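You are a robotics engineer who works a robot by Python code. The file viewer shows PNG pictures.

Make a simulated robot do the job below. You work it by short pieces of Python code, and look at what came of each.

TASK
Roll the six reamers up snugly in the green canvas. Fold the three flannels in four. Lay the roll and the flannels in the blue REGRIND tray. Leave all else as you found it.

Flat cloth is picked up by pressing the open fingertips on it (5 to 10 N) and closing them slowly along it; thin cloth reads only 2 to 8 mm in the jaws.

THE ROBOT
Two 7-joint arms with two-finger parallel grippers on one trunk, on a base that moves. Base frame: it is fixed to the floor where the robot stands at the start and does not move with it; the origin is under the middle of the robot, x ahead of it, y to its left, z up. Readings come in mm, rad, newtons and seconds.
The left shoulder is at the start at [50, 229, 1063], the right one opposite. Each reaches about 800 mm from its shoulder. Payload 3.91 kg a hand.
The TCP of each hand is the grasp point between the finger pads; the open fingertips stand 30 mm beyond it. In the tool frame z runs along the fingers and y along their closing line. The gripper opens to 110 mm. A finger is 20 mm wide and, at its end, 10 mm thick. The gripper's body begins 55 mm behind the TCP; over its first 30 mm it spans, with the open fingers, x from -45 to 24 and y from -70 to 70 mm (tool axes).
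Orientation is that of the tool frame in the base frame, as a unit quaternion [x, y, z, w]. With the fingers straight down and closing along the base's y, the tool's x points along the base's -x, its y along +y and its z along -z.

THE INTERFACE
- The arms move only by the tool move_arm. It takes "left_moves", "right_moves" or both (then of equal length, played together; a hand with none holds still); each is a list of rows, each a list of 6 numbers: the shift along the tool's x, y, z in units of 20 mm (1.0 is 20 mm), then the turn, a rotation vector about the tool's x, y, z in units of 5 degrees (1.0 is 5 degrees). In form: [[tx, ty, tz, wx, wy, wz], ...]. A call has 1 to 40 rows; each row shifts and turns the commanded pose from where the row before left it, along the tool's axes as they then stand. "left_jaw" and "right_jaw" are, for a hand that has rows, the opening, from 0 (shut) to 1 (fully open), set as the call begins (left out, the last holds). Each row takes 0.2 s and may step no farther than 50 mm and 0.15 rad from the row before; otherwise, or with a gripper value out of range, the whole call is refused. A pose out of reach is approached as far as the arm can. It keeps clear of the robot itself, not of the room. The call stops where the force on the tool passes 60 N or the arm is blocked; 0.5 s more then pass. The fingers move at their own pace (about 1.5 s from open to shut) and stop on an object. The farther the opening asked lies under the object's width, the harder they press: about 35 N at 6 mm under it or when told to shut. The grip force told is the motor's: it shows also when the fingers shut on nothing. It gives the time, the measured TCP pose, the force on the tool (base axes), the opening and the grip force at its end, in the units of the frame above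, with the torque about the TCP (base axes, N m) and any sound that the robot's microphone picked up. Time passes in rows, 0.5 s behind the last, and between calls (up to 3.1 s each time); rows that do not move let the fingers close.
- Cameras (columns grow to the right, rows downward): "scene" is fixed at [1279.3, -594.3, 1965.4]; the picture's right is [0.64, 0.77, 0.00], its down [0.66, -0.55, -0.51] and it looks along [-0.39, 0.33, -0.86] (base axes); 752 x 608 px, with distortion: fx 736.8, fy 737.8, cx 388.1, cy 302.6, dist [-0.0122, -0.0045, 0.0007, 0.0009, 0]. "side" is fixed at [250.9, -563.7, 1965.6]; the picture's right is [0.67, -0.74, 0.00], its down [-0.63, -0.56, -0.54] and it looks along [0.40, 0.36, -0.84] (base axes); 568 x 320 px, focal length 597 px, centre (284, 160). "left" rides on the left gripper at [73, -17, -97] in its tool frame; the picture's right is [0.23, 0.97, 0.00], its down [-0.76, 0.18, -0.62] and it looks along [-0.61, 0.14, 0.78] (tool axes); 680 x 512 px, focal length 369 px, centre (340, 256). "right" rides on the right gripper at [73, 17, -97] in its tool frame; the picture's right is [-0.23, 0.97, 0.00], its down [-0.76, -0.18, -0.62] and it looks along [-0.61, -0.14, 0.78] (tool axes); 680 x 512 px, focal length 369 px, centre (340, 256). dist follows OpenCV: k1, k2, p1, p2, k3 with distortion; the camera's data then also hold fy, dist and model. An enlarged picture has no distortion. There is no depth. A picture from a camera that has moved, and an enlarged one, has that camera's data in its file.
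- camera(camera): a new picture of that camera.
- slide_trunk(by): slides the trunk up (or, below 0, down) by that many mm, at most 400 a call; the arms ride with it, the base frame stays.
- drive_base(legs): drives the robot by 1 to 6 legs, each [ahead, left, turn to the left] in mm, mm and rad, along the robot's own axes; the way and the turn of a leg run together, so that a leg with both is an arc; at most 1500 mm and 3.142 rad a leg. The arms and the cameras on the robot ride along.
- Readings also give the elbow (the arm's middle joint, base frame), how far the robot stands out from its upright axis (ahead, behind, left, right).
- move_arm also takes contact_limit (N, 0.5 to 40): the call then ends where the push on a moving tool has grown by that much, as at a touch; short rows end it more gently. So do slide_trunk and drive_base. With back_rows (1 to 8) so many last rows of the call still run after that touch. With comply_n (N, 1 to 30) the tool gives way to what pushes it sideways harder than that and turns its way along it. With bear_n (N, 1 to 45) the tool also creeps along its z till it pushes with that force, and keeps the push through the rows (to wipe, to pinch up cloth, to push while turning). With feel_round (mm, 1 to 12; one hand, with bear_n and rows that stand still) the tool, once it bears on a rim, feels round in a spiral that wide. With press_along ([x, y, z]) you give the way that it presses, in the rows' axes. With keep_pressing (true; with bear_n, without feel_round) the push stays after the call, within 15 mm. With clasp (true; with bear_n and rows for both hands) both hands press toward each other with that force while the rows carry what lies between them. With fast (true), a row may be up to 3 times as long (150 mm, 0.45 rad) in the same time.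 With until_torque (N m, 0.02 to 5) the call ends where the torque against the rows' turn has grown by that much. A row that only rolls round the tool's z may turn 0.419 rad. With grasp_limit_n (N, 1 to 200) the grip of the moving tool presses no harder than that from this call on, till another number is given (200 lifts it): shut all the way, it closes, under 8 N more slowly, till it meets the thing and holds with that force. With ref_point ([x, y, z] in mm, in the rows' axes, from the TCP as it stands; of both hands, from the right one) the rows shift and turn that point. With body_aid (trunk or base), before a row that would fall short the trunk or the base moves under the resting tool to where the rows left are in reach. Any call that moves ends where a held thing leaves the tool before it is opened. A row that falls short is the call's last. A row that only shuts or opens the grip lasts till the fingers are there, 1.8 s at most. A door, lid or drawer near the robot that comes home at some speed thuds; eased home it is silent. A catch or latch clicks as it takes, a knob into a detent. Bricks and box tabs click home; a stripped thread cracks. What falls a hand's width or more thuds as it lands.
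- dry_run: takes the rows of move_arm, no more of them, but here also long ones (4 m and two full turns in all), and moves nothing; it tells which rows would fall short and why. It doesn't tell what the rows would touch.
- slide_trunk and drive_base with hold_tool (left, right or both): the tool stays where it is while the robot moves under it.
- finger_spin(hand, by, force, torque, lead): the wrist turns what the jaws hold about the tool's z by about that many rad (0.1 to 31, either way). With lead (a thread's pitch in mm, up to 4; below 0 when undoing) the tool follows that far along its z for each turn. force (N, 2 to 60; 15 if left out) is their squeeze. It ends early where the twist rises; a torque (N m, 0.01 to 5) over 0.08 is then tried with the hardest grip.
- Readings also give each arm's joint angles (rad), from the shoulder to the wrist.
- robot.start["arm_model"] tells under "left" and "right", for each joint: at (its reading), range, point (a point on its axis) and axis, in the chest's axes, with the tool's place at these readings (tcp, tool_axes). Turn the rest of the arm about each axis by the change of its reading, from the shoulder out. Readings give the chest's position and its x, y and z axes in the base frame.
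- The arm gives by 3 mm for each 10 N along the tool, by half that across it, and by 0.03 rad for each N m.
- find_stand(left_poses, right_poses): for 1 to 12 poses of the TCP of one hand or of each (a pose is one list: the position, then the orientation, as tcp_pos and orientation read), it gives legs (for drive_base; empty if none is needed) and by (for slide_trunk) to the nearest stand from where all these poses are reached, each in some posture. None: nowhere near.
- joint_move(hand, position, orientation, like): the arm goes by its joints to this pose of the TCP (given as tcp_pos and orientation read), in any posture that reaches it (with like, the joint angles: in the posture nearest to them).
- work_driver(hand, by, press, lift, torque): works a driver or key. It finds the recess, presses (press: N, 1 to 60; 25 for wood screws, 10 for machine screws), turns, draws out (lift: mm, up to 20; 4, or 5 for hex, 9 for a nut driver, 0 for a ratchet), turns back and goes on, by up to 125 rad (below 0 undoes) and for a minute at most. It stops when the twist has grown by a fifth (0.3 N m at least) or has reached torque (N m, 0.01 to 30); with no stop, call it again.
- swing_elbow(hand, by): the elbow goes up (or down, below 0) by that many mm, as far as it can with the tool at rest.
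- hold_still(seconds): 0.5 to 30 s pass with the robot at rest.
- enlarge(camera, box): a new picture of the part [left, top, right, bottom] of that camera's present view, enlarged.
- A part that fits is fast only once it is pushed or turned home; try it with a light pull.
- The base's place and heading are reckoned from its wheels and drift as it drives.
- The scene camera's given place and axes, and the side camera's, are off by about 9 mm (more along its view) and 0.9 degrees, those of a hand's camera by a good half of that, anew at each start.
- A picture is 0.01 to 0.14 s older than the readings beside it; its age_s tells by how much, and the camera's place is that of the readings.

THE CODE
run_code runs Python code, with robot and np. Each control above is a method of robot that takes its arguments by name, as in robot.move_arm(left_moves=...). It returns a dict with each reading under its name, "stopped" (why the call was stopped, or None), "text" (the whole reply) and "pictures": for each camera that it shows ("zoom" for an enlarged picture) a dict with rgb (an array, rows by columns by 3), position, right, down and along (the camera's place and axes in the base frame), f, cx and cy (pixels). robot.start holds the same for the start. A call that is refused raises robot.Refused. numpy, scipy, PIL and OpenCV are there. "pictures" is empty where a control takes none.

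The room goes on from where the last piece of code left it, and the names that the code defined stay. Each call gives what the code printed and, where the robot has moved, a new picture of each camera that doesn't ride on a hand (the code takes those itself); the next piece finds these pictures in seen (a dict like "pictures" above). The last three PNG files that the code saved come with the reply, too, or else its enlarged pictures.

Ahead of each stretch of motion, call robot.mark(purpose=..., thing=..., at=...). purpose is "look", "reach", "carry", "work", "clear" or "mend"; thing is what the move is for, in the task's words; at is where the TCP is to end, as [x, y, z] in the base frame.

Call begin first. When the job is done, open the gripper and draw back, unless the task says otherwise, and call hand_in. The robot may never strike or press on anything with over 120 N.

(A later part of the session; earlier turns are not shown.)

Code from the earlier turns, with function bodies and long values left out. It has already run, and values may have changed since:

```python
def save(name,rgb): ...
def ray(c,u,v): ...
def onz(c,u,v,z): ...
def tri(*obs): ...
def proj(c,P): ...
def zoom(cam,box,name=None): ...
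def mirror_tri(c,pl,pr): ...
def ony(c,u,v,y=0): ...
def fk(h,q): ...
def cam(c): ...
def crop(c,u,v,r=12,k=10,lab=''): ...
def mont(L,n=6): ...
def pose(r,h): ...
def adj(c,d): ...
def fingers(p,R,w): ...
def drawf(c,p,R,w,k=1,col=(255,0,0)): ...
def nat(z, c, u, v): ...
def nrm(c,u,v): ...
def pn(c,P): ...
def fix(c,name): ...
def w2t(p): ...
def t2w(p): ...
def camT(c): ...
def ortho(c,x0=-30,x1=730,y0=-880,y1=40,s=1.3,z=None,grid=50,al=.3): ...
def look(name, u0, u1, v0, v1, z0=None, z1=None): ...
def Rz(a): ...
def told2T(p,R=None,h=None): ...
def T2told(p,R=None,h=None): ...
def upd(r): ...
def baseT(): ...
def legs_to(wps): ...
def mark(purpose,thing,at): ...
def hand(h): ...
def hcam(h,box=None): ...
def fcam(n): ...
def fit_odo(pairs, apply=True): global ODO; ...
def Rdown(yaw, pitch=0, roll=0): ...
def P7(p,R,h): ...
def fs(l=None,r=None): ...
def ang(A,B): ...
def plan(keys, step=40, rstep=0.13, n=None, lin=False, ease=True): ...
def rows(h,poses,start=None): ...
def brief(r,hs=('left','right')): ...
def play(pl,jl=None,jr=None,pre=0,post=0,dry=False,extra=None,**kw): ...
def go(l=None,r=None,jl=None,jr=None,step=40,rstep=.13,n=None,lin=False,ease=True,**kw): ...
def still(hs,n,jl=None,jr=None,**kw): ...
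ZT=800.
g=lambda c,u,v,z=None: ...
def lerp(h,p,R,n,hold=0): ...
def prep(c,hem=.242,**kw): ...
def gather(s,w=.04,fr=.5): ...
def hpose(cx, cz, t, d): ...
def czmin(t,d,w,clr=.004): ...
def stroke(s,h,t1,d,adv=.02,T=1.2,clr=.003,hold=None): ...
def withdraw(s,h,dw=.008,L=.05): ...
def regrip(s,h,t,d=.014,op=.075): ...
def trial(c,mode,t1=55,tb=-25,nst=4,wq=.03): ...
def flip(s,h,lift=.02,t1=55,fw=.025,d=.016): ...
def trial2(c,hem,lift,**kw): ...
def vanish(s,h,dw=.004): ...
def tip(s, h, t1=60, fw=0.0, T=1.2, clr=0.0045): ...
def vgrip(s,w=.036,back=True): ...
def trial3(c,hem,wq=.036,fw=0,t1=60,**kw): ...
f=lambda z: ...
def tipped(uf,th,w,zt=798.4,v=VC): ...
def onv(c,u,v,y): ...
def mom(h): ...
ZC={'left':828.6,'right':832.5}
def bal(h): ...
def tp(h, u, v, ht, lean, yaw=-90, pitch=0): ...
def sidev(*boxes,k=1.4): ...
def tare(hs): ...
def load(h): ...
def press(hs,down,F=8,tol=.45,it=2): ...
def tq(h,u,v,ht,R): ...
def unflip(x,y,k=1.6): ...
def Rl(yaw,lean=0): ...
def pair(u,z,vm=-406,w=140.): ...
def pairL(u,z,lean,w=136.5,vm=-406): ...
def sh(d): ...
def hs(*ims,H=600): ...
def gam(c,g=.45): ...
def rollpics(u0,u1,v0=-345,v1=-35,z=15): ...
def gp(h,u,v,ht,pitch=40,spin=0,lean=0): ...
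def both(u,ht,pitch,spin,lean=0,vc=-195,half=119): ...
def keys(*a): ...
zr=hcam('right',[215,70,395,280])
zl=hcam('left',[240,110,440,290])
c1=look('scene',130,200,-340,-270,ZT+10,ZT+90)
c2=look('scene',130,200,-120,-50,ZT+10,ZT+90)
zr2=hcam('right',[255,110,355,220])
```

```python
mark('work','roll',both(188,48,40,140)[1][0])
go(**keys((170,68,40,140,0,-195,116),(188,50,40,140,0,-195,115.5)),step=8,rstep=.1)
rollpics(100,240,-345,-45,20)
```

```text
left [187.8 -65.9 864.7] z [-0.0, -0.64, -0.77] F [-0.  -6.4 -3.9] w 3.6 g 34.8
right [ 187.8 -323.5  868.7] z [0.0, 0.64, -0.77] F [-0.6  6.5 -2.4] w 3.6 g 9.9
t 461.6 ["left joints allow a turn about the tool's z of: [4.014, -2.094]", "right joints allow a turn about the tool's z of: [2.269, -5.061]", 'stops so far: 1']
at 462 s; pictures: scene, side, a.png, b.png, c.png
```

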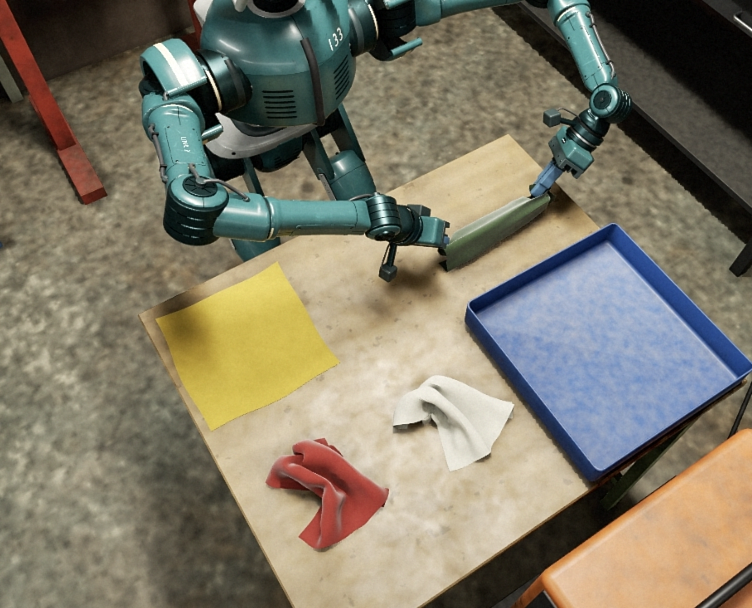

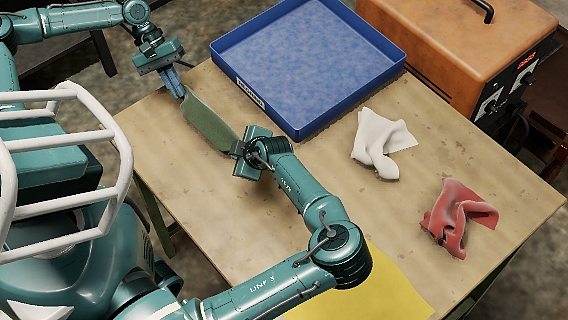

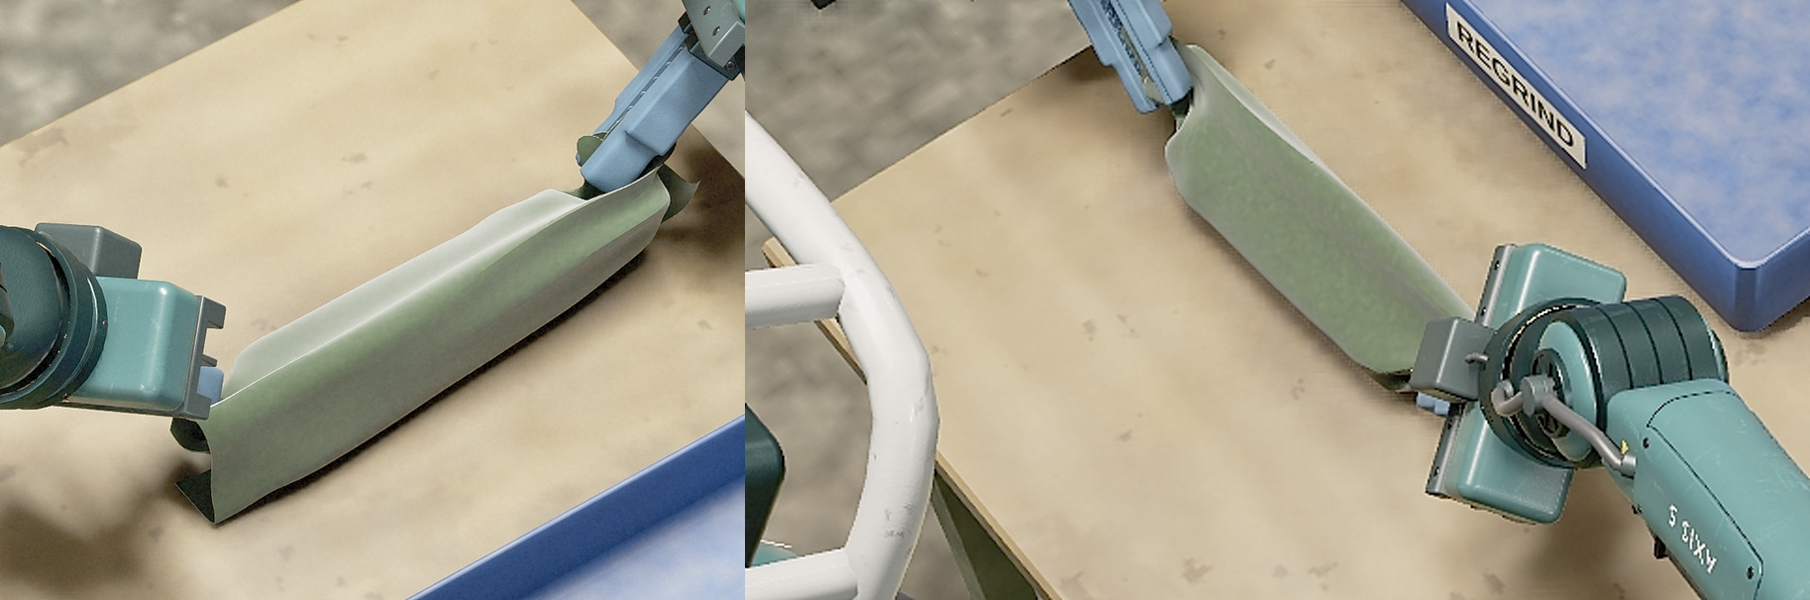

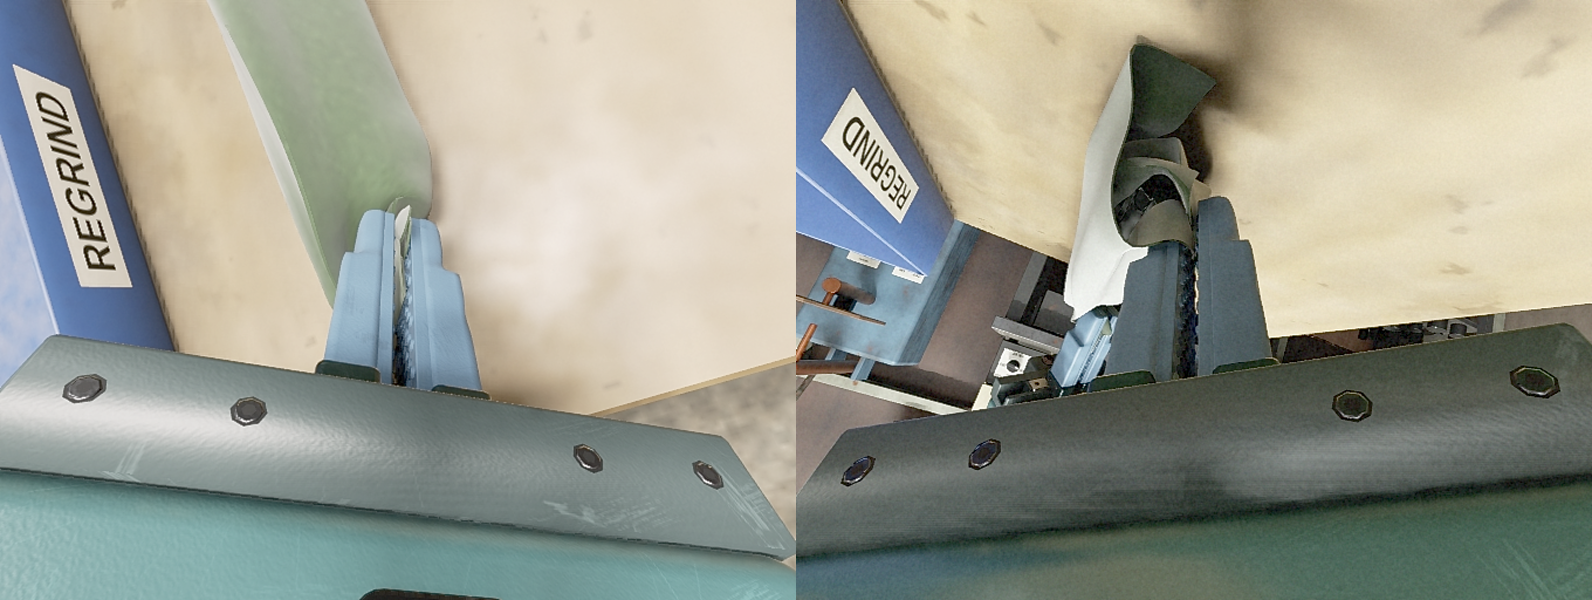

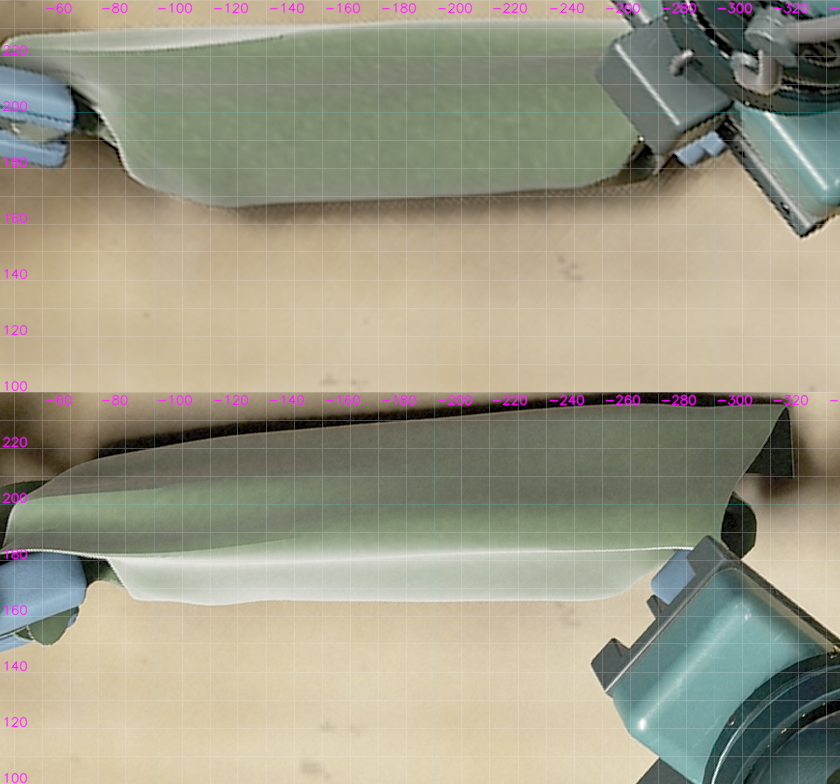

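```python
def clear(h,p,R):
    P=[[x,y,z] for x in(-45,24) for y in(-70,70) for z in(-55,-95)]+[[73+a,(-17 if h=='left' else 17)+b,-97+c] for a in(-20,22) for b in(-20,20) for c in(-25,15)]
    W=p+np.array(P)@R.T;i=W[:,2].argmin();j=W[:,0].argmax()
    return 'low',(W[i]-[0,0,ZC[h]-30]).round().tolist(),'far',(W[j]-[0,0,ZC[h]-30]).round().tolist()
for k in[(215,46,40,190,0,-195,112),(245,36,40,235,0,-195,111)]:
    b=both(*k);print(clear('left',*b[0]),clear('right',*b[1]))
o=go(**keys((200,48,40,165,0,-195,114),(215,46,40,190,0,-195,112.5),(245,36,40,235,0,-195,111)),step=8,rstep=.1,dry=True)
mark('work','roll',both(215,46,40,190)[1][0])
go(**keys((201,48,40,165,0,-195,114),(215,46,40,190,0,-195,112.5)),step=8,rstep=.1)
rollpics(130,270,-345,-45,20)
```

```text
('low', [276.0, 8.0, 67.0], 'far', [288.0, -44.0, 111.0]) ('low', [201.0, -445.0, 64.0], 'far', [292.0, -331.0, 124.0])
('low', [248.0, 28.0, 40.0], 'far', [344.0, -11.0, 160.0]) ('low', [265.0, -409.0, 48.0], 'far', [322.0, -378.0, 73.0])
20 rows: every row is in reach
left [215.2 -72.7 861.3] z [0.0, -0.65, -0.76] F [ -0.1 -11.2  -0.9] w 3.9 g 35.2
right [ 214.9 -318.4  865.1] z [-0.0, 0.65, -0.76] F [-0.5 12.  -0.8] w 3.9 g 10.1
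t 464.2 ["left joints allow a turn about the tool's z of: [4.887, -1.396]", "right joints allow a turn about the tool's z of: [1.396, -5.934]", 'stops so far: 1']
at 465 s; pictures: scene, side, a.png, b.png, c.png
```

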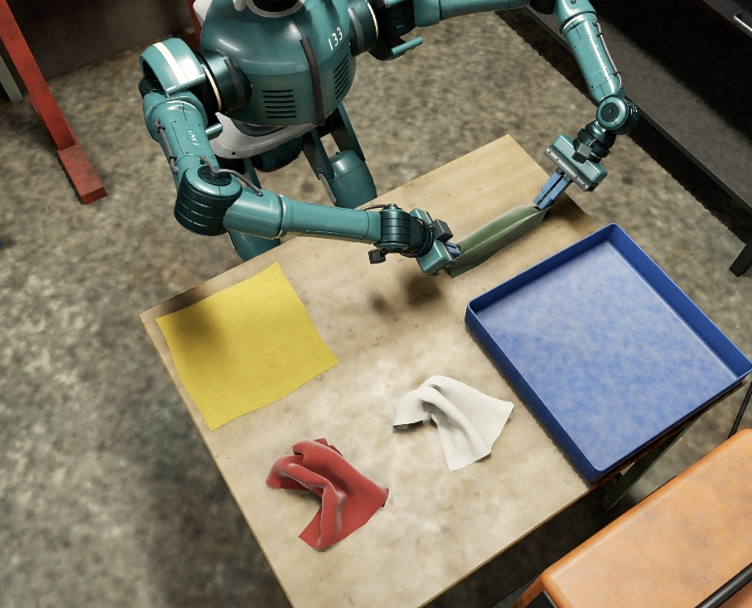

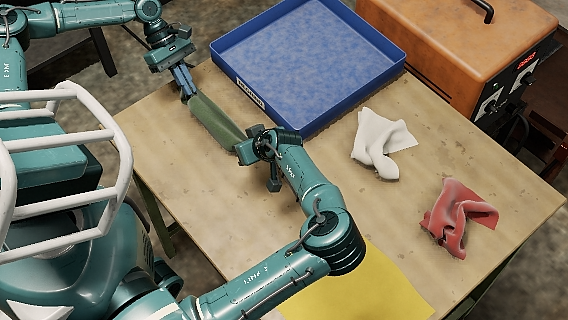

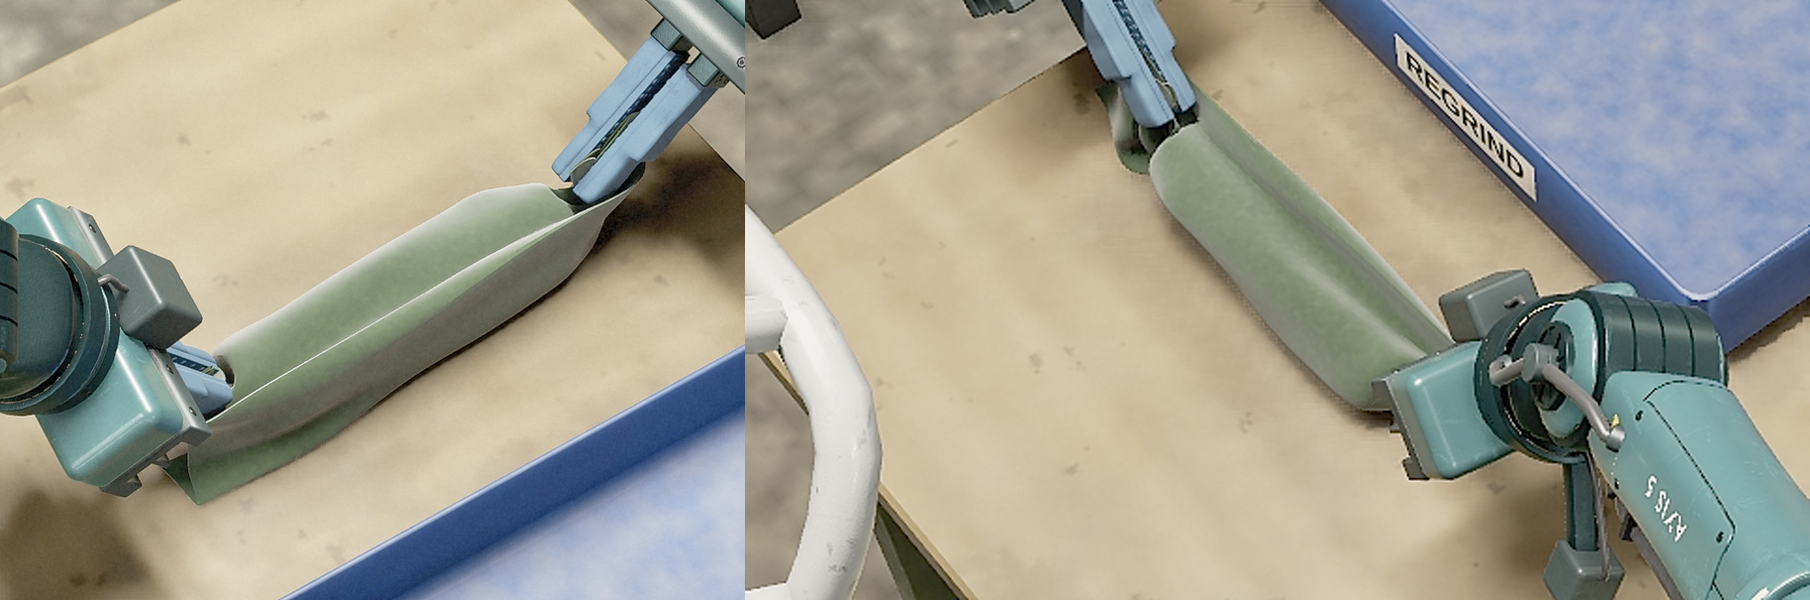

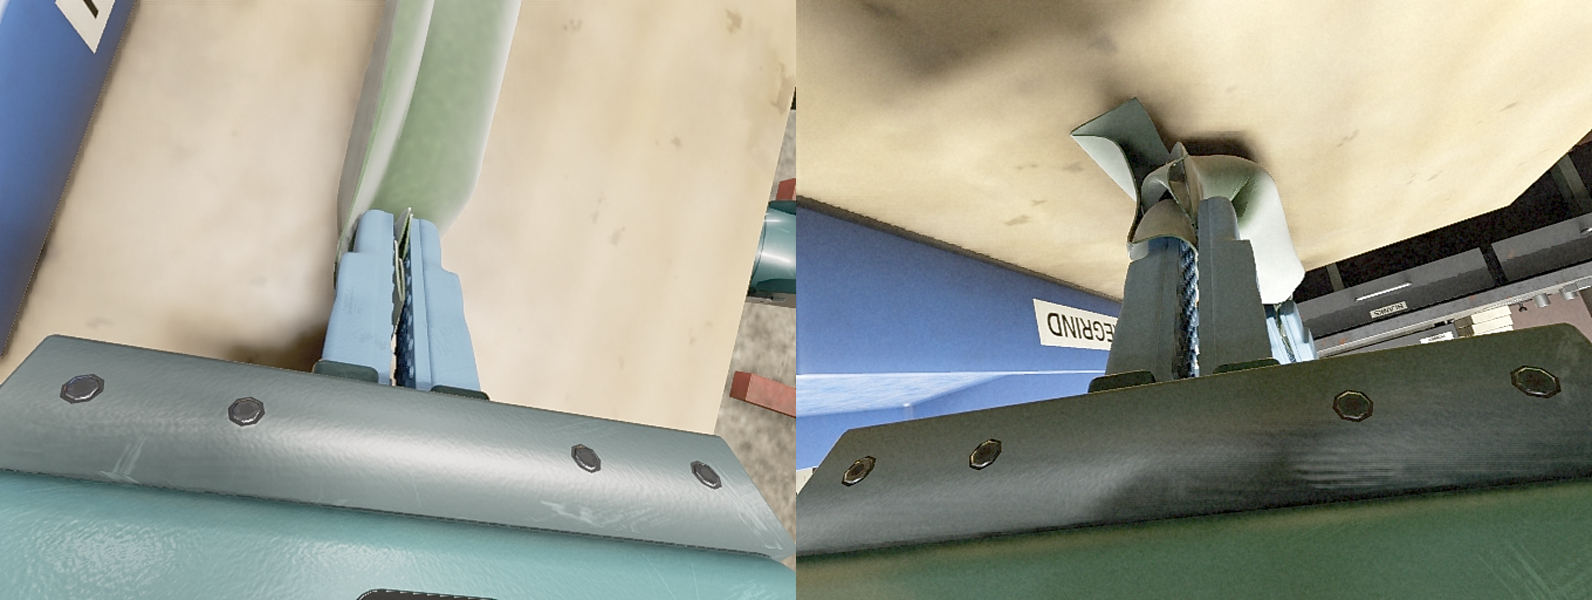

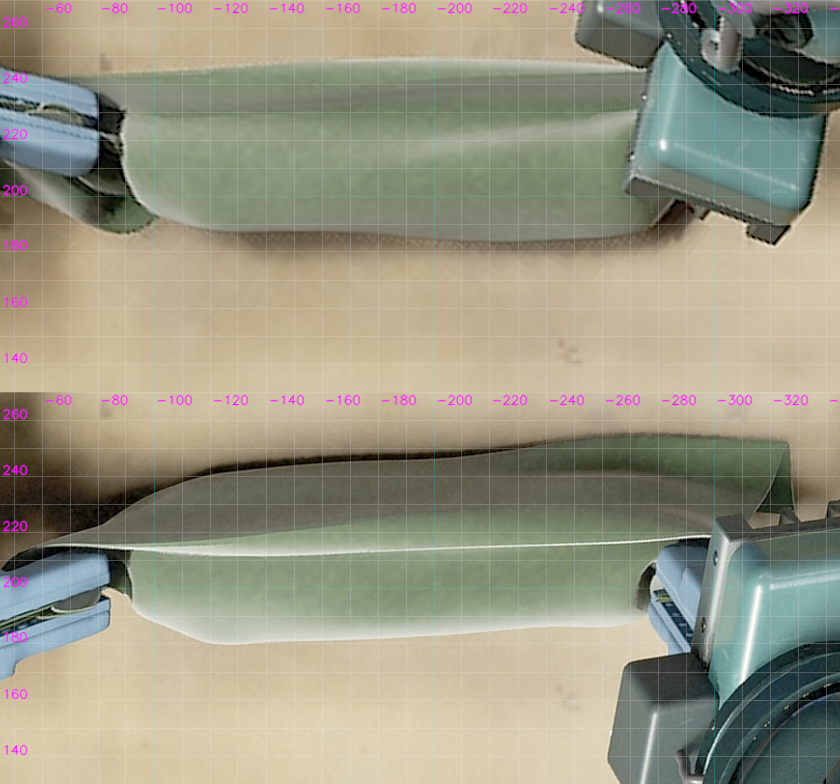

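```python
mark('work','roll',both(245,28,40,225)[1][0])
go(**keys((224,37,40,203,0,-195,110),(245,28,40,222,0,-195,108.5)),step=6,rstep=.08)
rollpics(150,290,-345,-45,15)
```

```text
left [244.4 -75.5 845. ] z [-0.01, -0.65, -0.76] F [ -1.3 -16.1   3.1] w 3.9 g 34.6
right [ 243.9 -314.1  847. ] z [-0.0, 0.65, -0.76] F [-1.8 17.   2.2] w 4.2 g 12.0
t 467.1 ["left joints allow a turn about the tool's z of: [5.411, -0.873]", "right joints allow a turn about the tool's z of: [0.698, -6.283]", 'stops so far: 1']
at 468 s; pictures: scene, side, a.png, b.png, c.png
```

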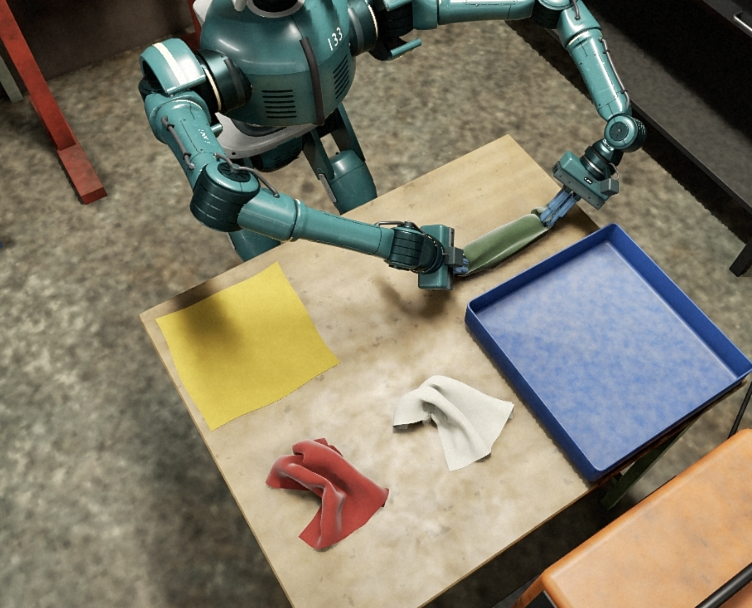

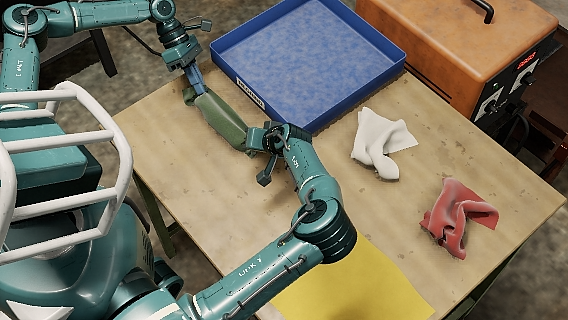

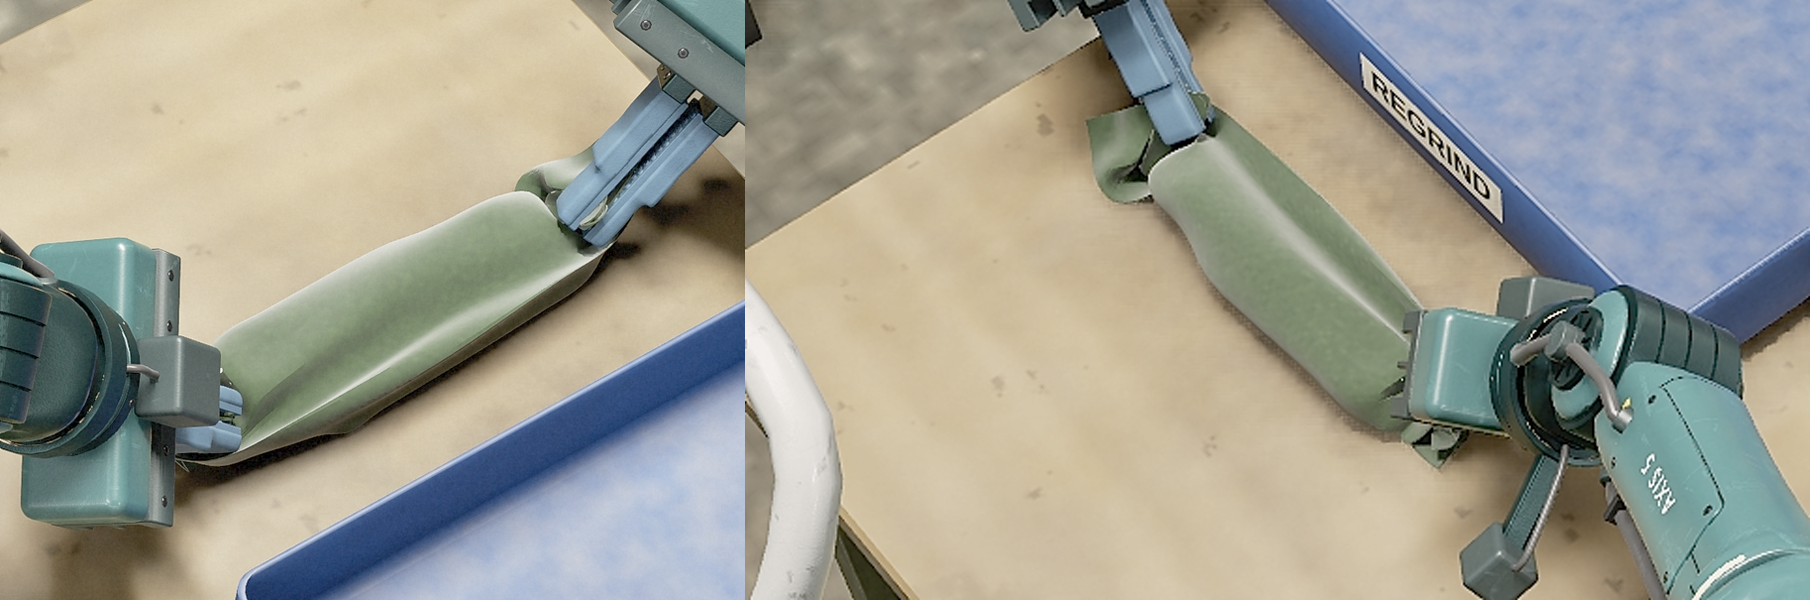

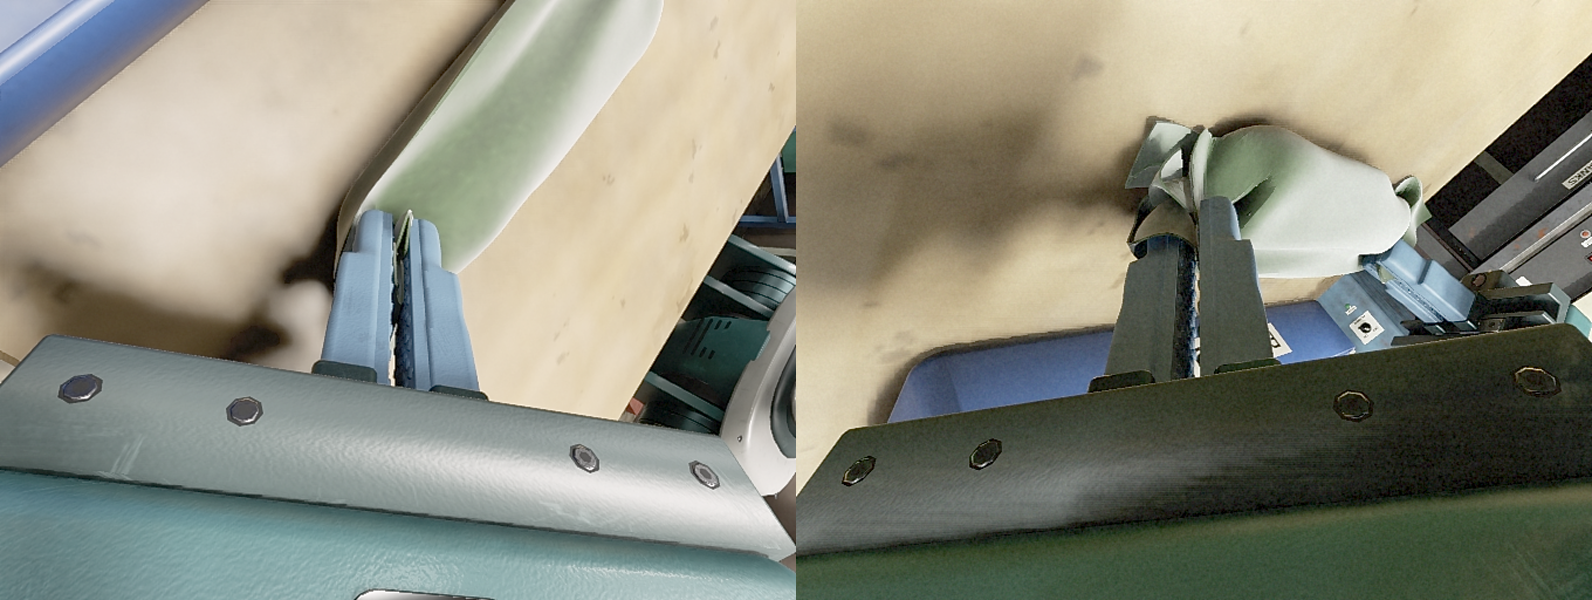

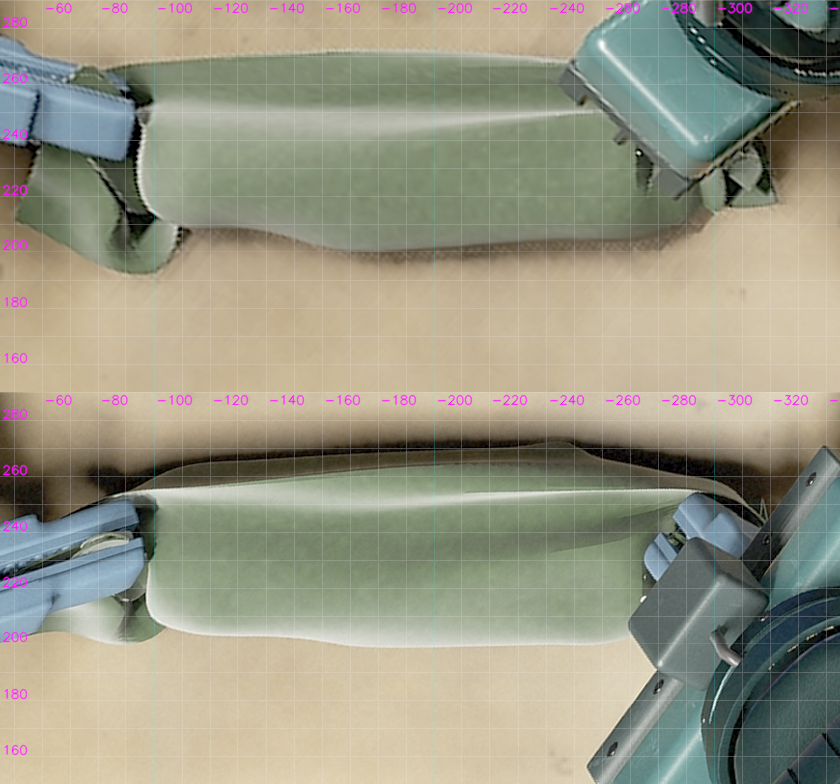

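```python
pl,Rl_=hand('left');pr,Rr_=hand('right')
mark('clear','roll',pr-Rr_[:,2]*45)
still(['left','right'],2,jl=16,jr=16)
go(l=[(pl-Rl_[:,2]*50,Rl_)],r=[(pr-Rr_[:,2]*50,Rr_)],step=14)
rollpics(150,290,-345,-45,15)
```

```text
left [245.1 -79.7 847.6] z [-0.01, -0.66, -0.75] F [ 0.2 -0.3  0.5] w 15.6 g 0.1
right [ 242.8 -309.7  849.8] z [-0.01, 0.67, -0.75] F [-0.2  0.4  0.5] w 15.6 g 0.0
t 470.7 ["left joints allow a turn about the tool's z of: [5.411, -0.873]", "right joints allow a turn about the tool's z of: [0.698, -6.283]", 'stops so far: 1']
left [243.6 -32.  878.3] z [0.02, -0.63, -0.78] F [ 0.4 -0.4  0.2] w 15.6 g 0.1
right [ 246.9 -356.8  881.3] z [0.0, 0.61, -0.79] F [-0.3 -0.   0.2] w 15.6 g 0.0
t 472.4 ["left joints allow a turn about the tool's z of: [5.411, -0.873]", "right joints allow a turn about the tool's z of: [0.524, -6.283]", 'stops so far: 1']
at 474 s; pictures: scene, side, a.png, b.png, c.png
```

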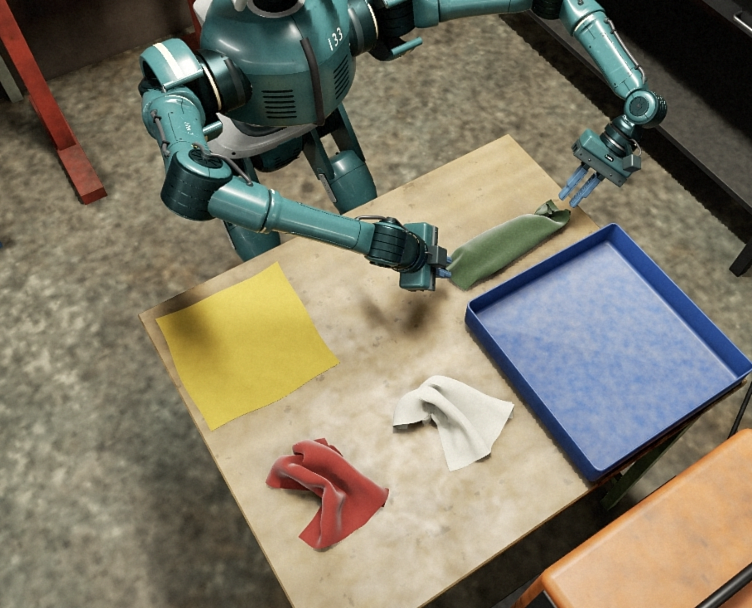

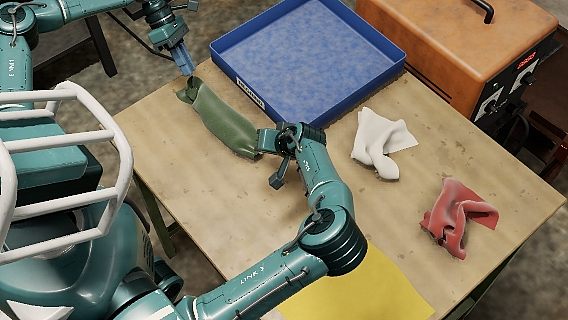

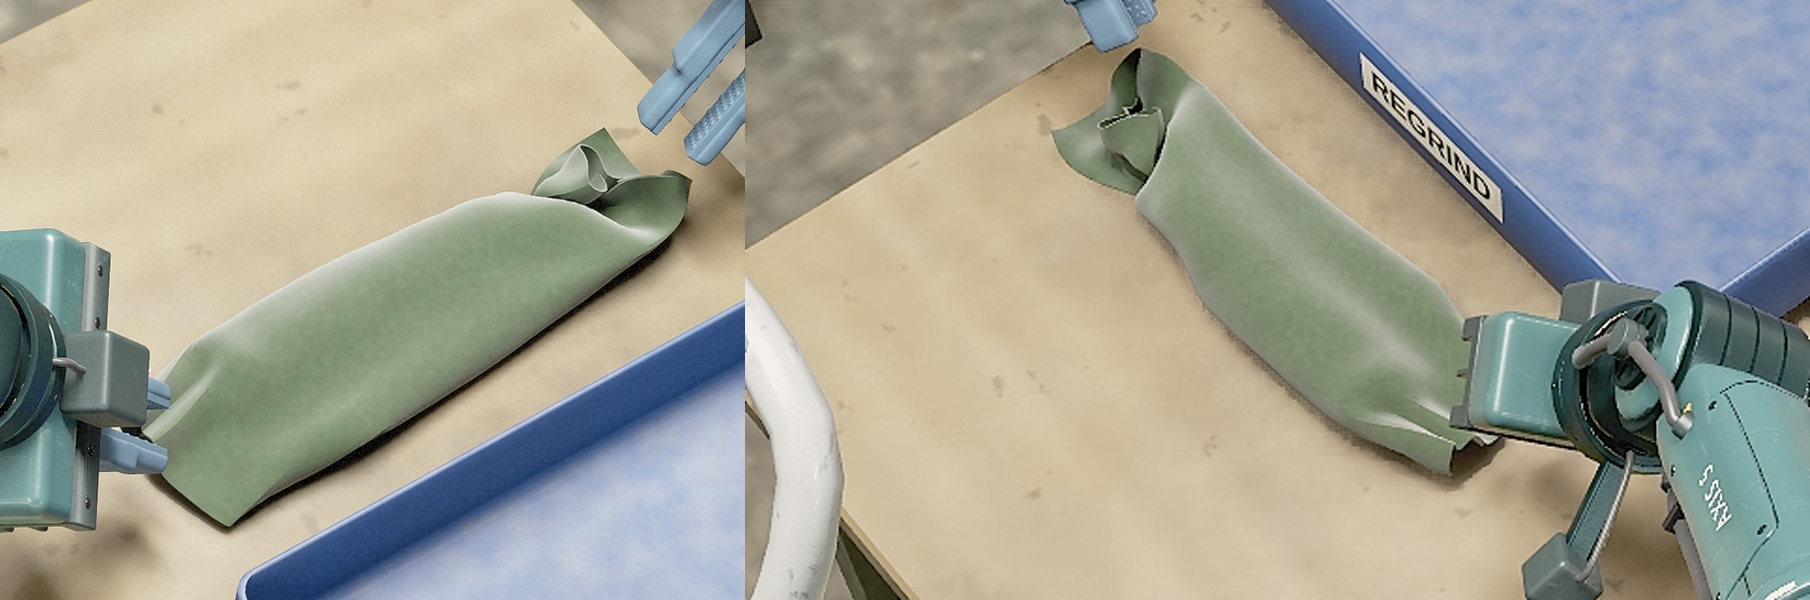

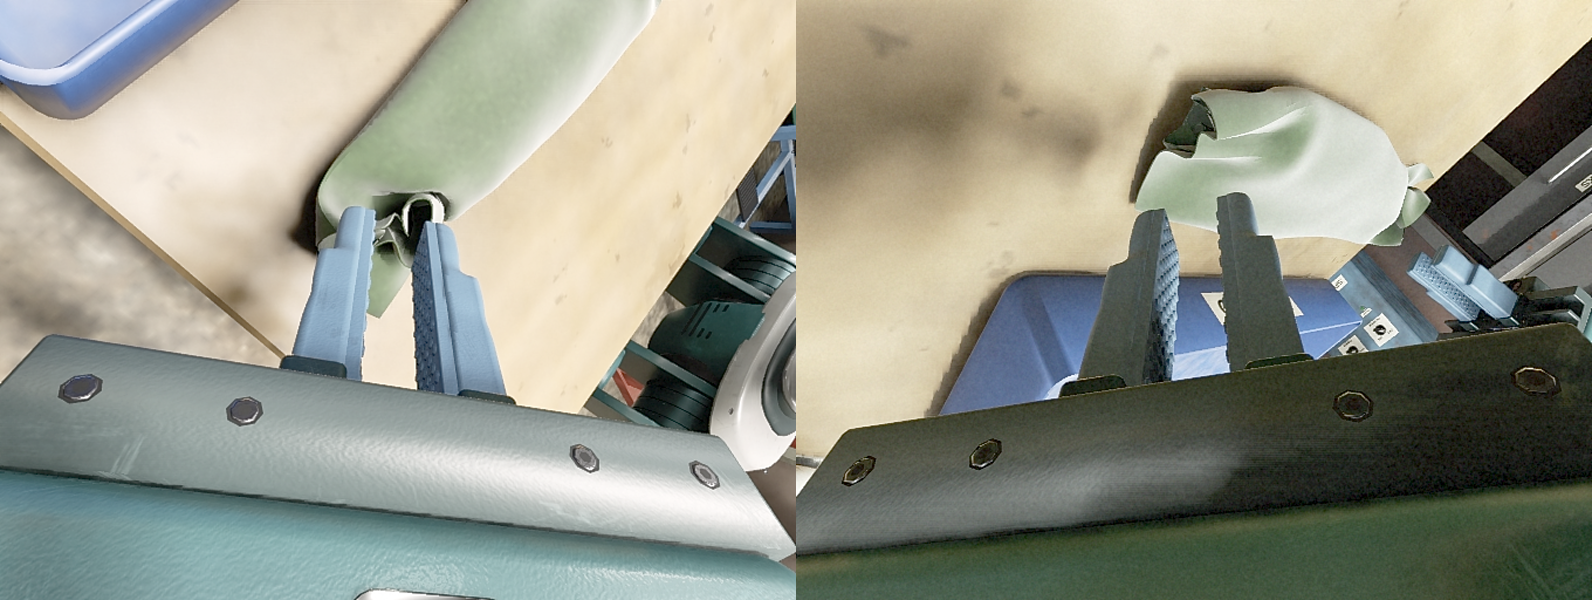

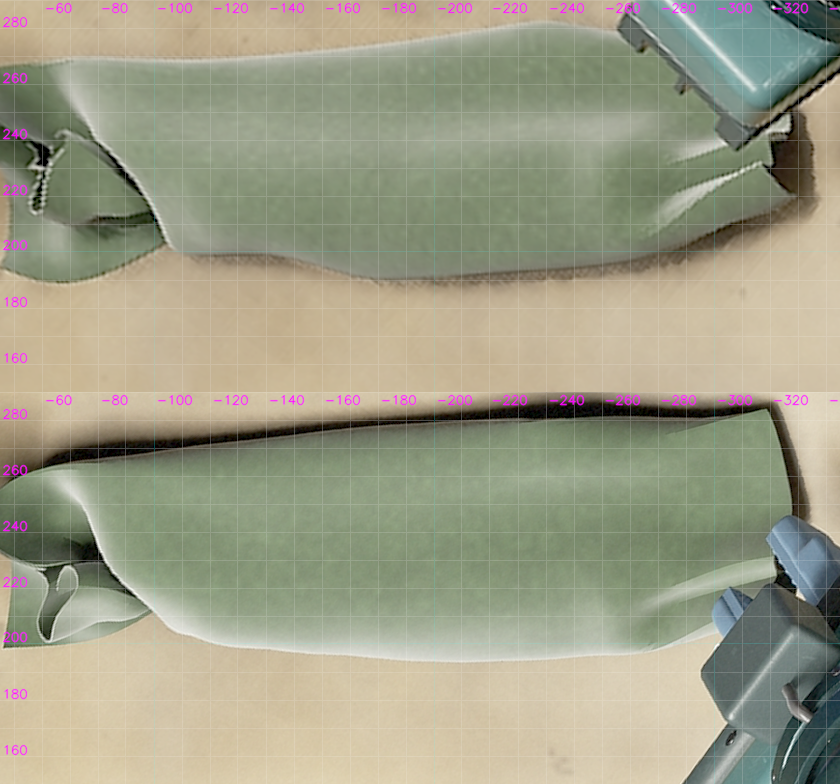

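```python
zr=hcam('right',[270,50,450,200]);save('d.png',hs(gam(zr,.4)[::-1,::-1],H=640))
c1=look('scene',180,290,-130,-30);c2=look('side',180,290,-130,-30)
save('e.png',hs(gam(c1,.5),gam(c2,.5)))
```

```text
at 474 s; pictures: d.png, e.png
```

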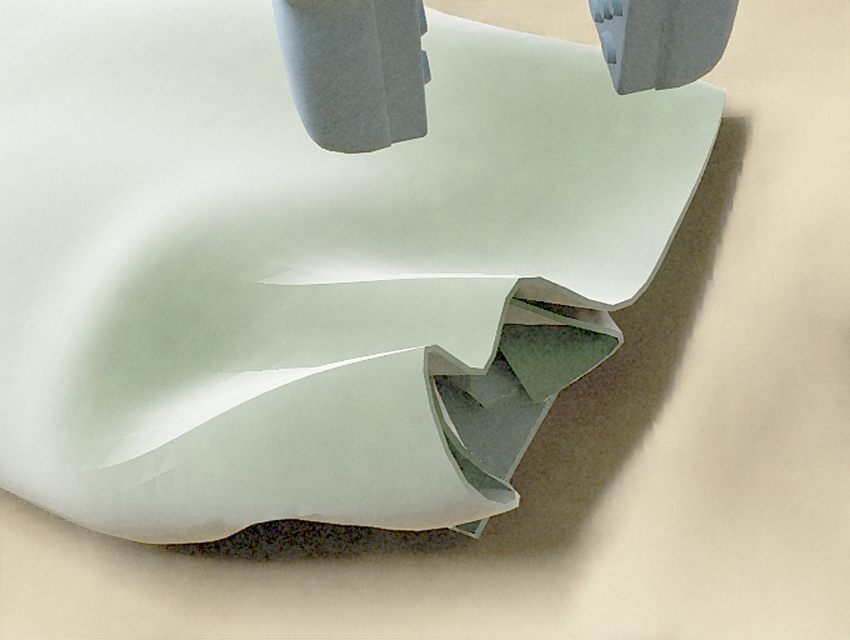

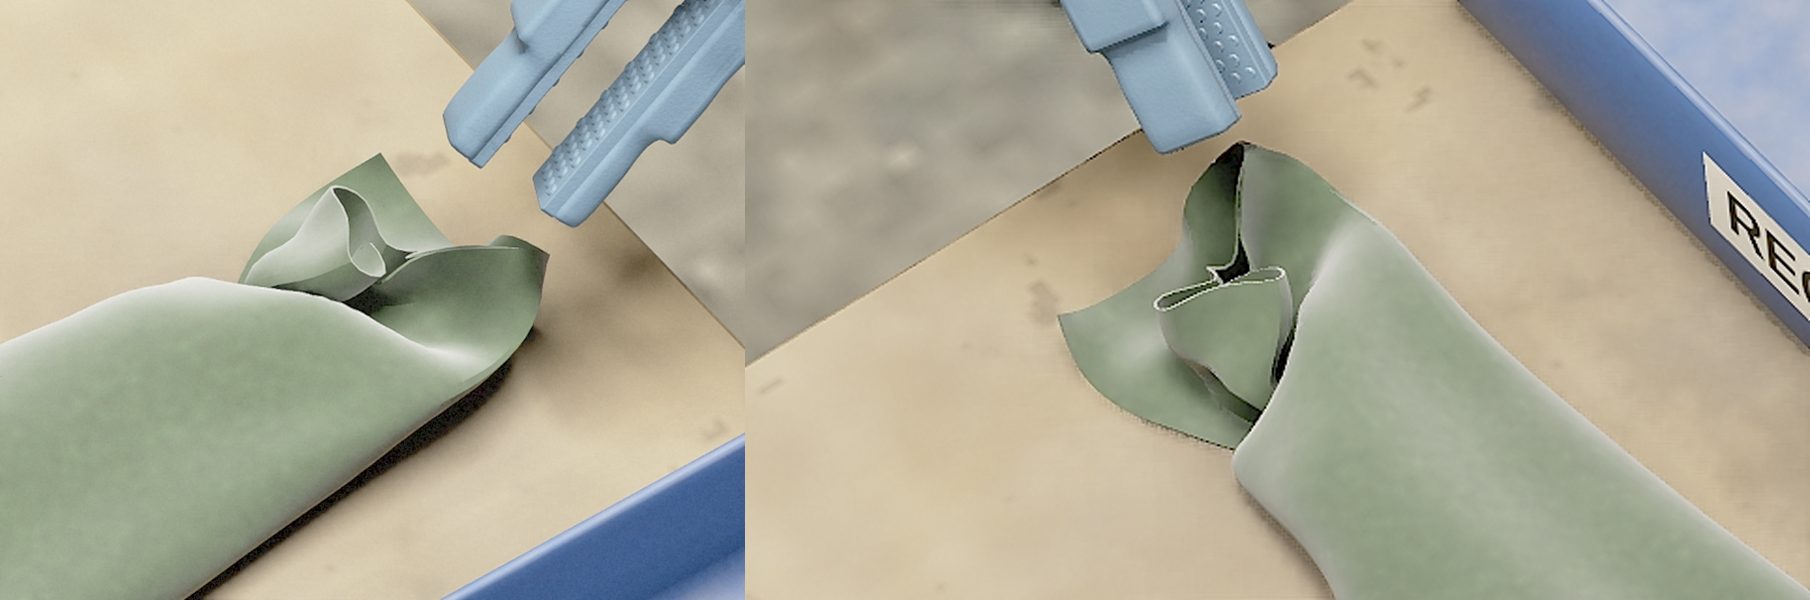

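```python
def tpp(h,u,v,ht,pitch,spin,lean=0):
    p,R=gp(h,u,v,ht,pitch,spin,lean);return (p-R@[0,0,10],R)
KL=[tpp('left',232,-62,75,30,165),tpp('left',205,-95,75,20,85),tpp('left',178,-138,45,9,12),tpp('left',176,-140,12,9,0)]
KR=[tpp('right',232,-330,75,32,205),tpp('right',205,-290,75,20,190),tpp('right',178,-252,45,9,180),tpp('right',175,-250,12,9,180)]
o=go(l=KL+[tpp('left',235,-140,3,9,0)],r=KR+[tpp('right',235,-250,3,9,180)],step=30,rstep=.145,ease=False,dry=True)
```

```text
30 rows: every row is in reach
at 474 s; pictures: scene, side
```

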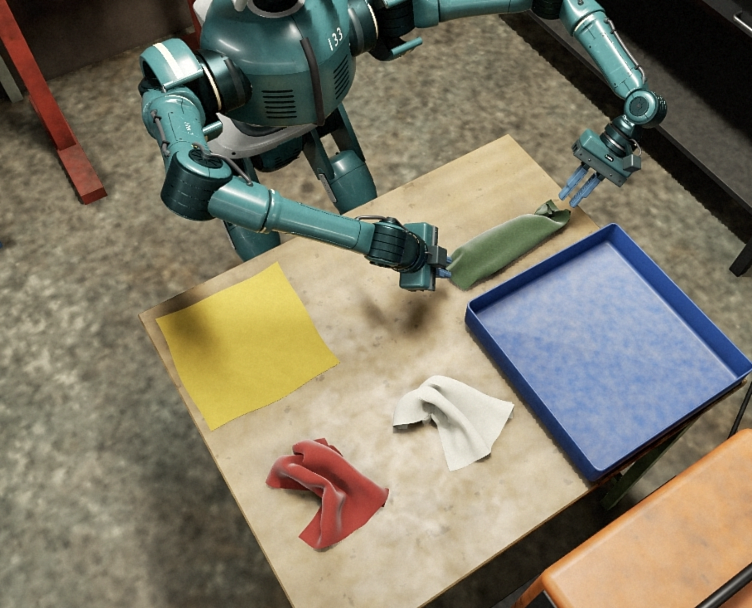

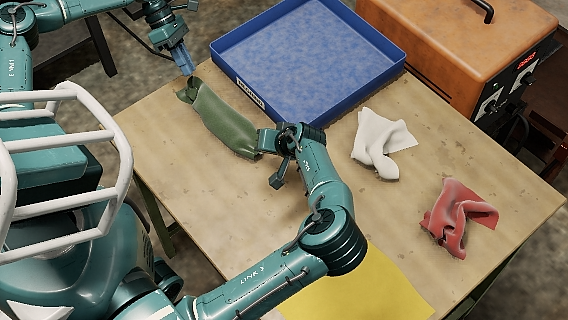

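```python
mark('reach','roll',KR[-1][0])
KL[-1]=tpp('left',176,-140,7,9,0);KR[-1]=tpp('right',175,-250,7,9,180)
go(l=KL,r=KR,jl=0,jr=0,step=[30,30,30,16],rstep=.145)
tare(['left','right'])
r=upd(robot.move_arm(left_moves=[[0,0,2.5/20,0,0,0]]*2+[[0]*6]*3,right_moves=[[0,0,2.5/20,0,0,0]]*2+[[0]*6]*3,bear_n=2));brief(r)
for h in('left','right'):
    p,R=hand(h);print(h,'tip',p+R@[0,0,30]-[0,0,ZC[h]-30])
rollpics(150,300,-345,-45,8)
```

```text
left [ 175.7 -134.9  835.1] z [-0.0, -0.15, -0.99] F [ 0.4 -0.3  0.6] w 0.0 g 27.6
right [ 175.4 -254.5  839. ] z [0.0, 0.15, -0.99] F [-0.4  0.2  0.4] w 0.0 g 27.3
t 481.5 ["left joints allow a turn about the tool's z of: [2.094, -3.84]", "right joints allow a turn about the tool's z of: [0.349, -5.934]", 'stops so far: 1']
left [ 175.6 -136.5  828.1] z [-0.0, -0.15, -0.99] F [ 0.7 -0.4  0.9] w 0.0 g 27.7
right [ 175.1 -253.4  832.3] z [0.0, 0.15, -0.99] F [-0.9 -0.1  2.8] w 0.0 g 27.4
t 482.7 ["left joints allow a turn about the tool's z of: [2.094, -3.84]", "right joints allow a turn about the tool's z of: [0.349, -5.934]", 'stops so far: 1']
left tip [ 175.5 -141.1   -0.2]
right tip [ 175.1 -248.8    0.2]
at 483 s; pictures: scene, side, a.png, b.png, c.png
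```

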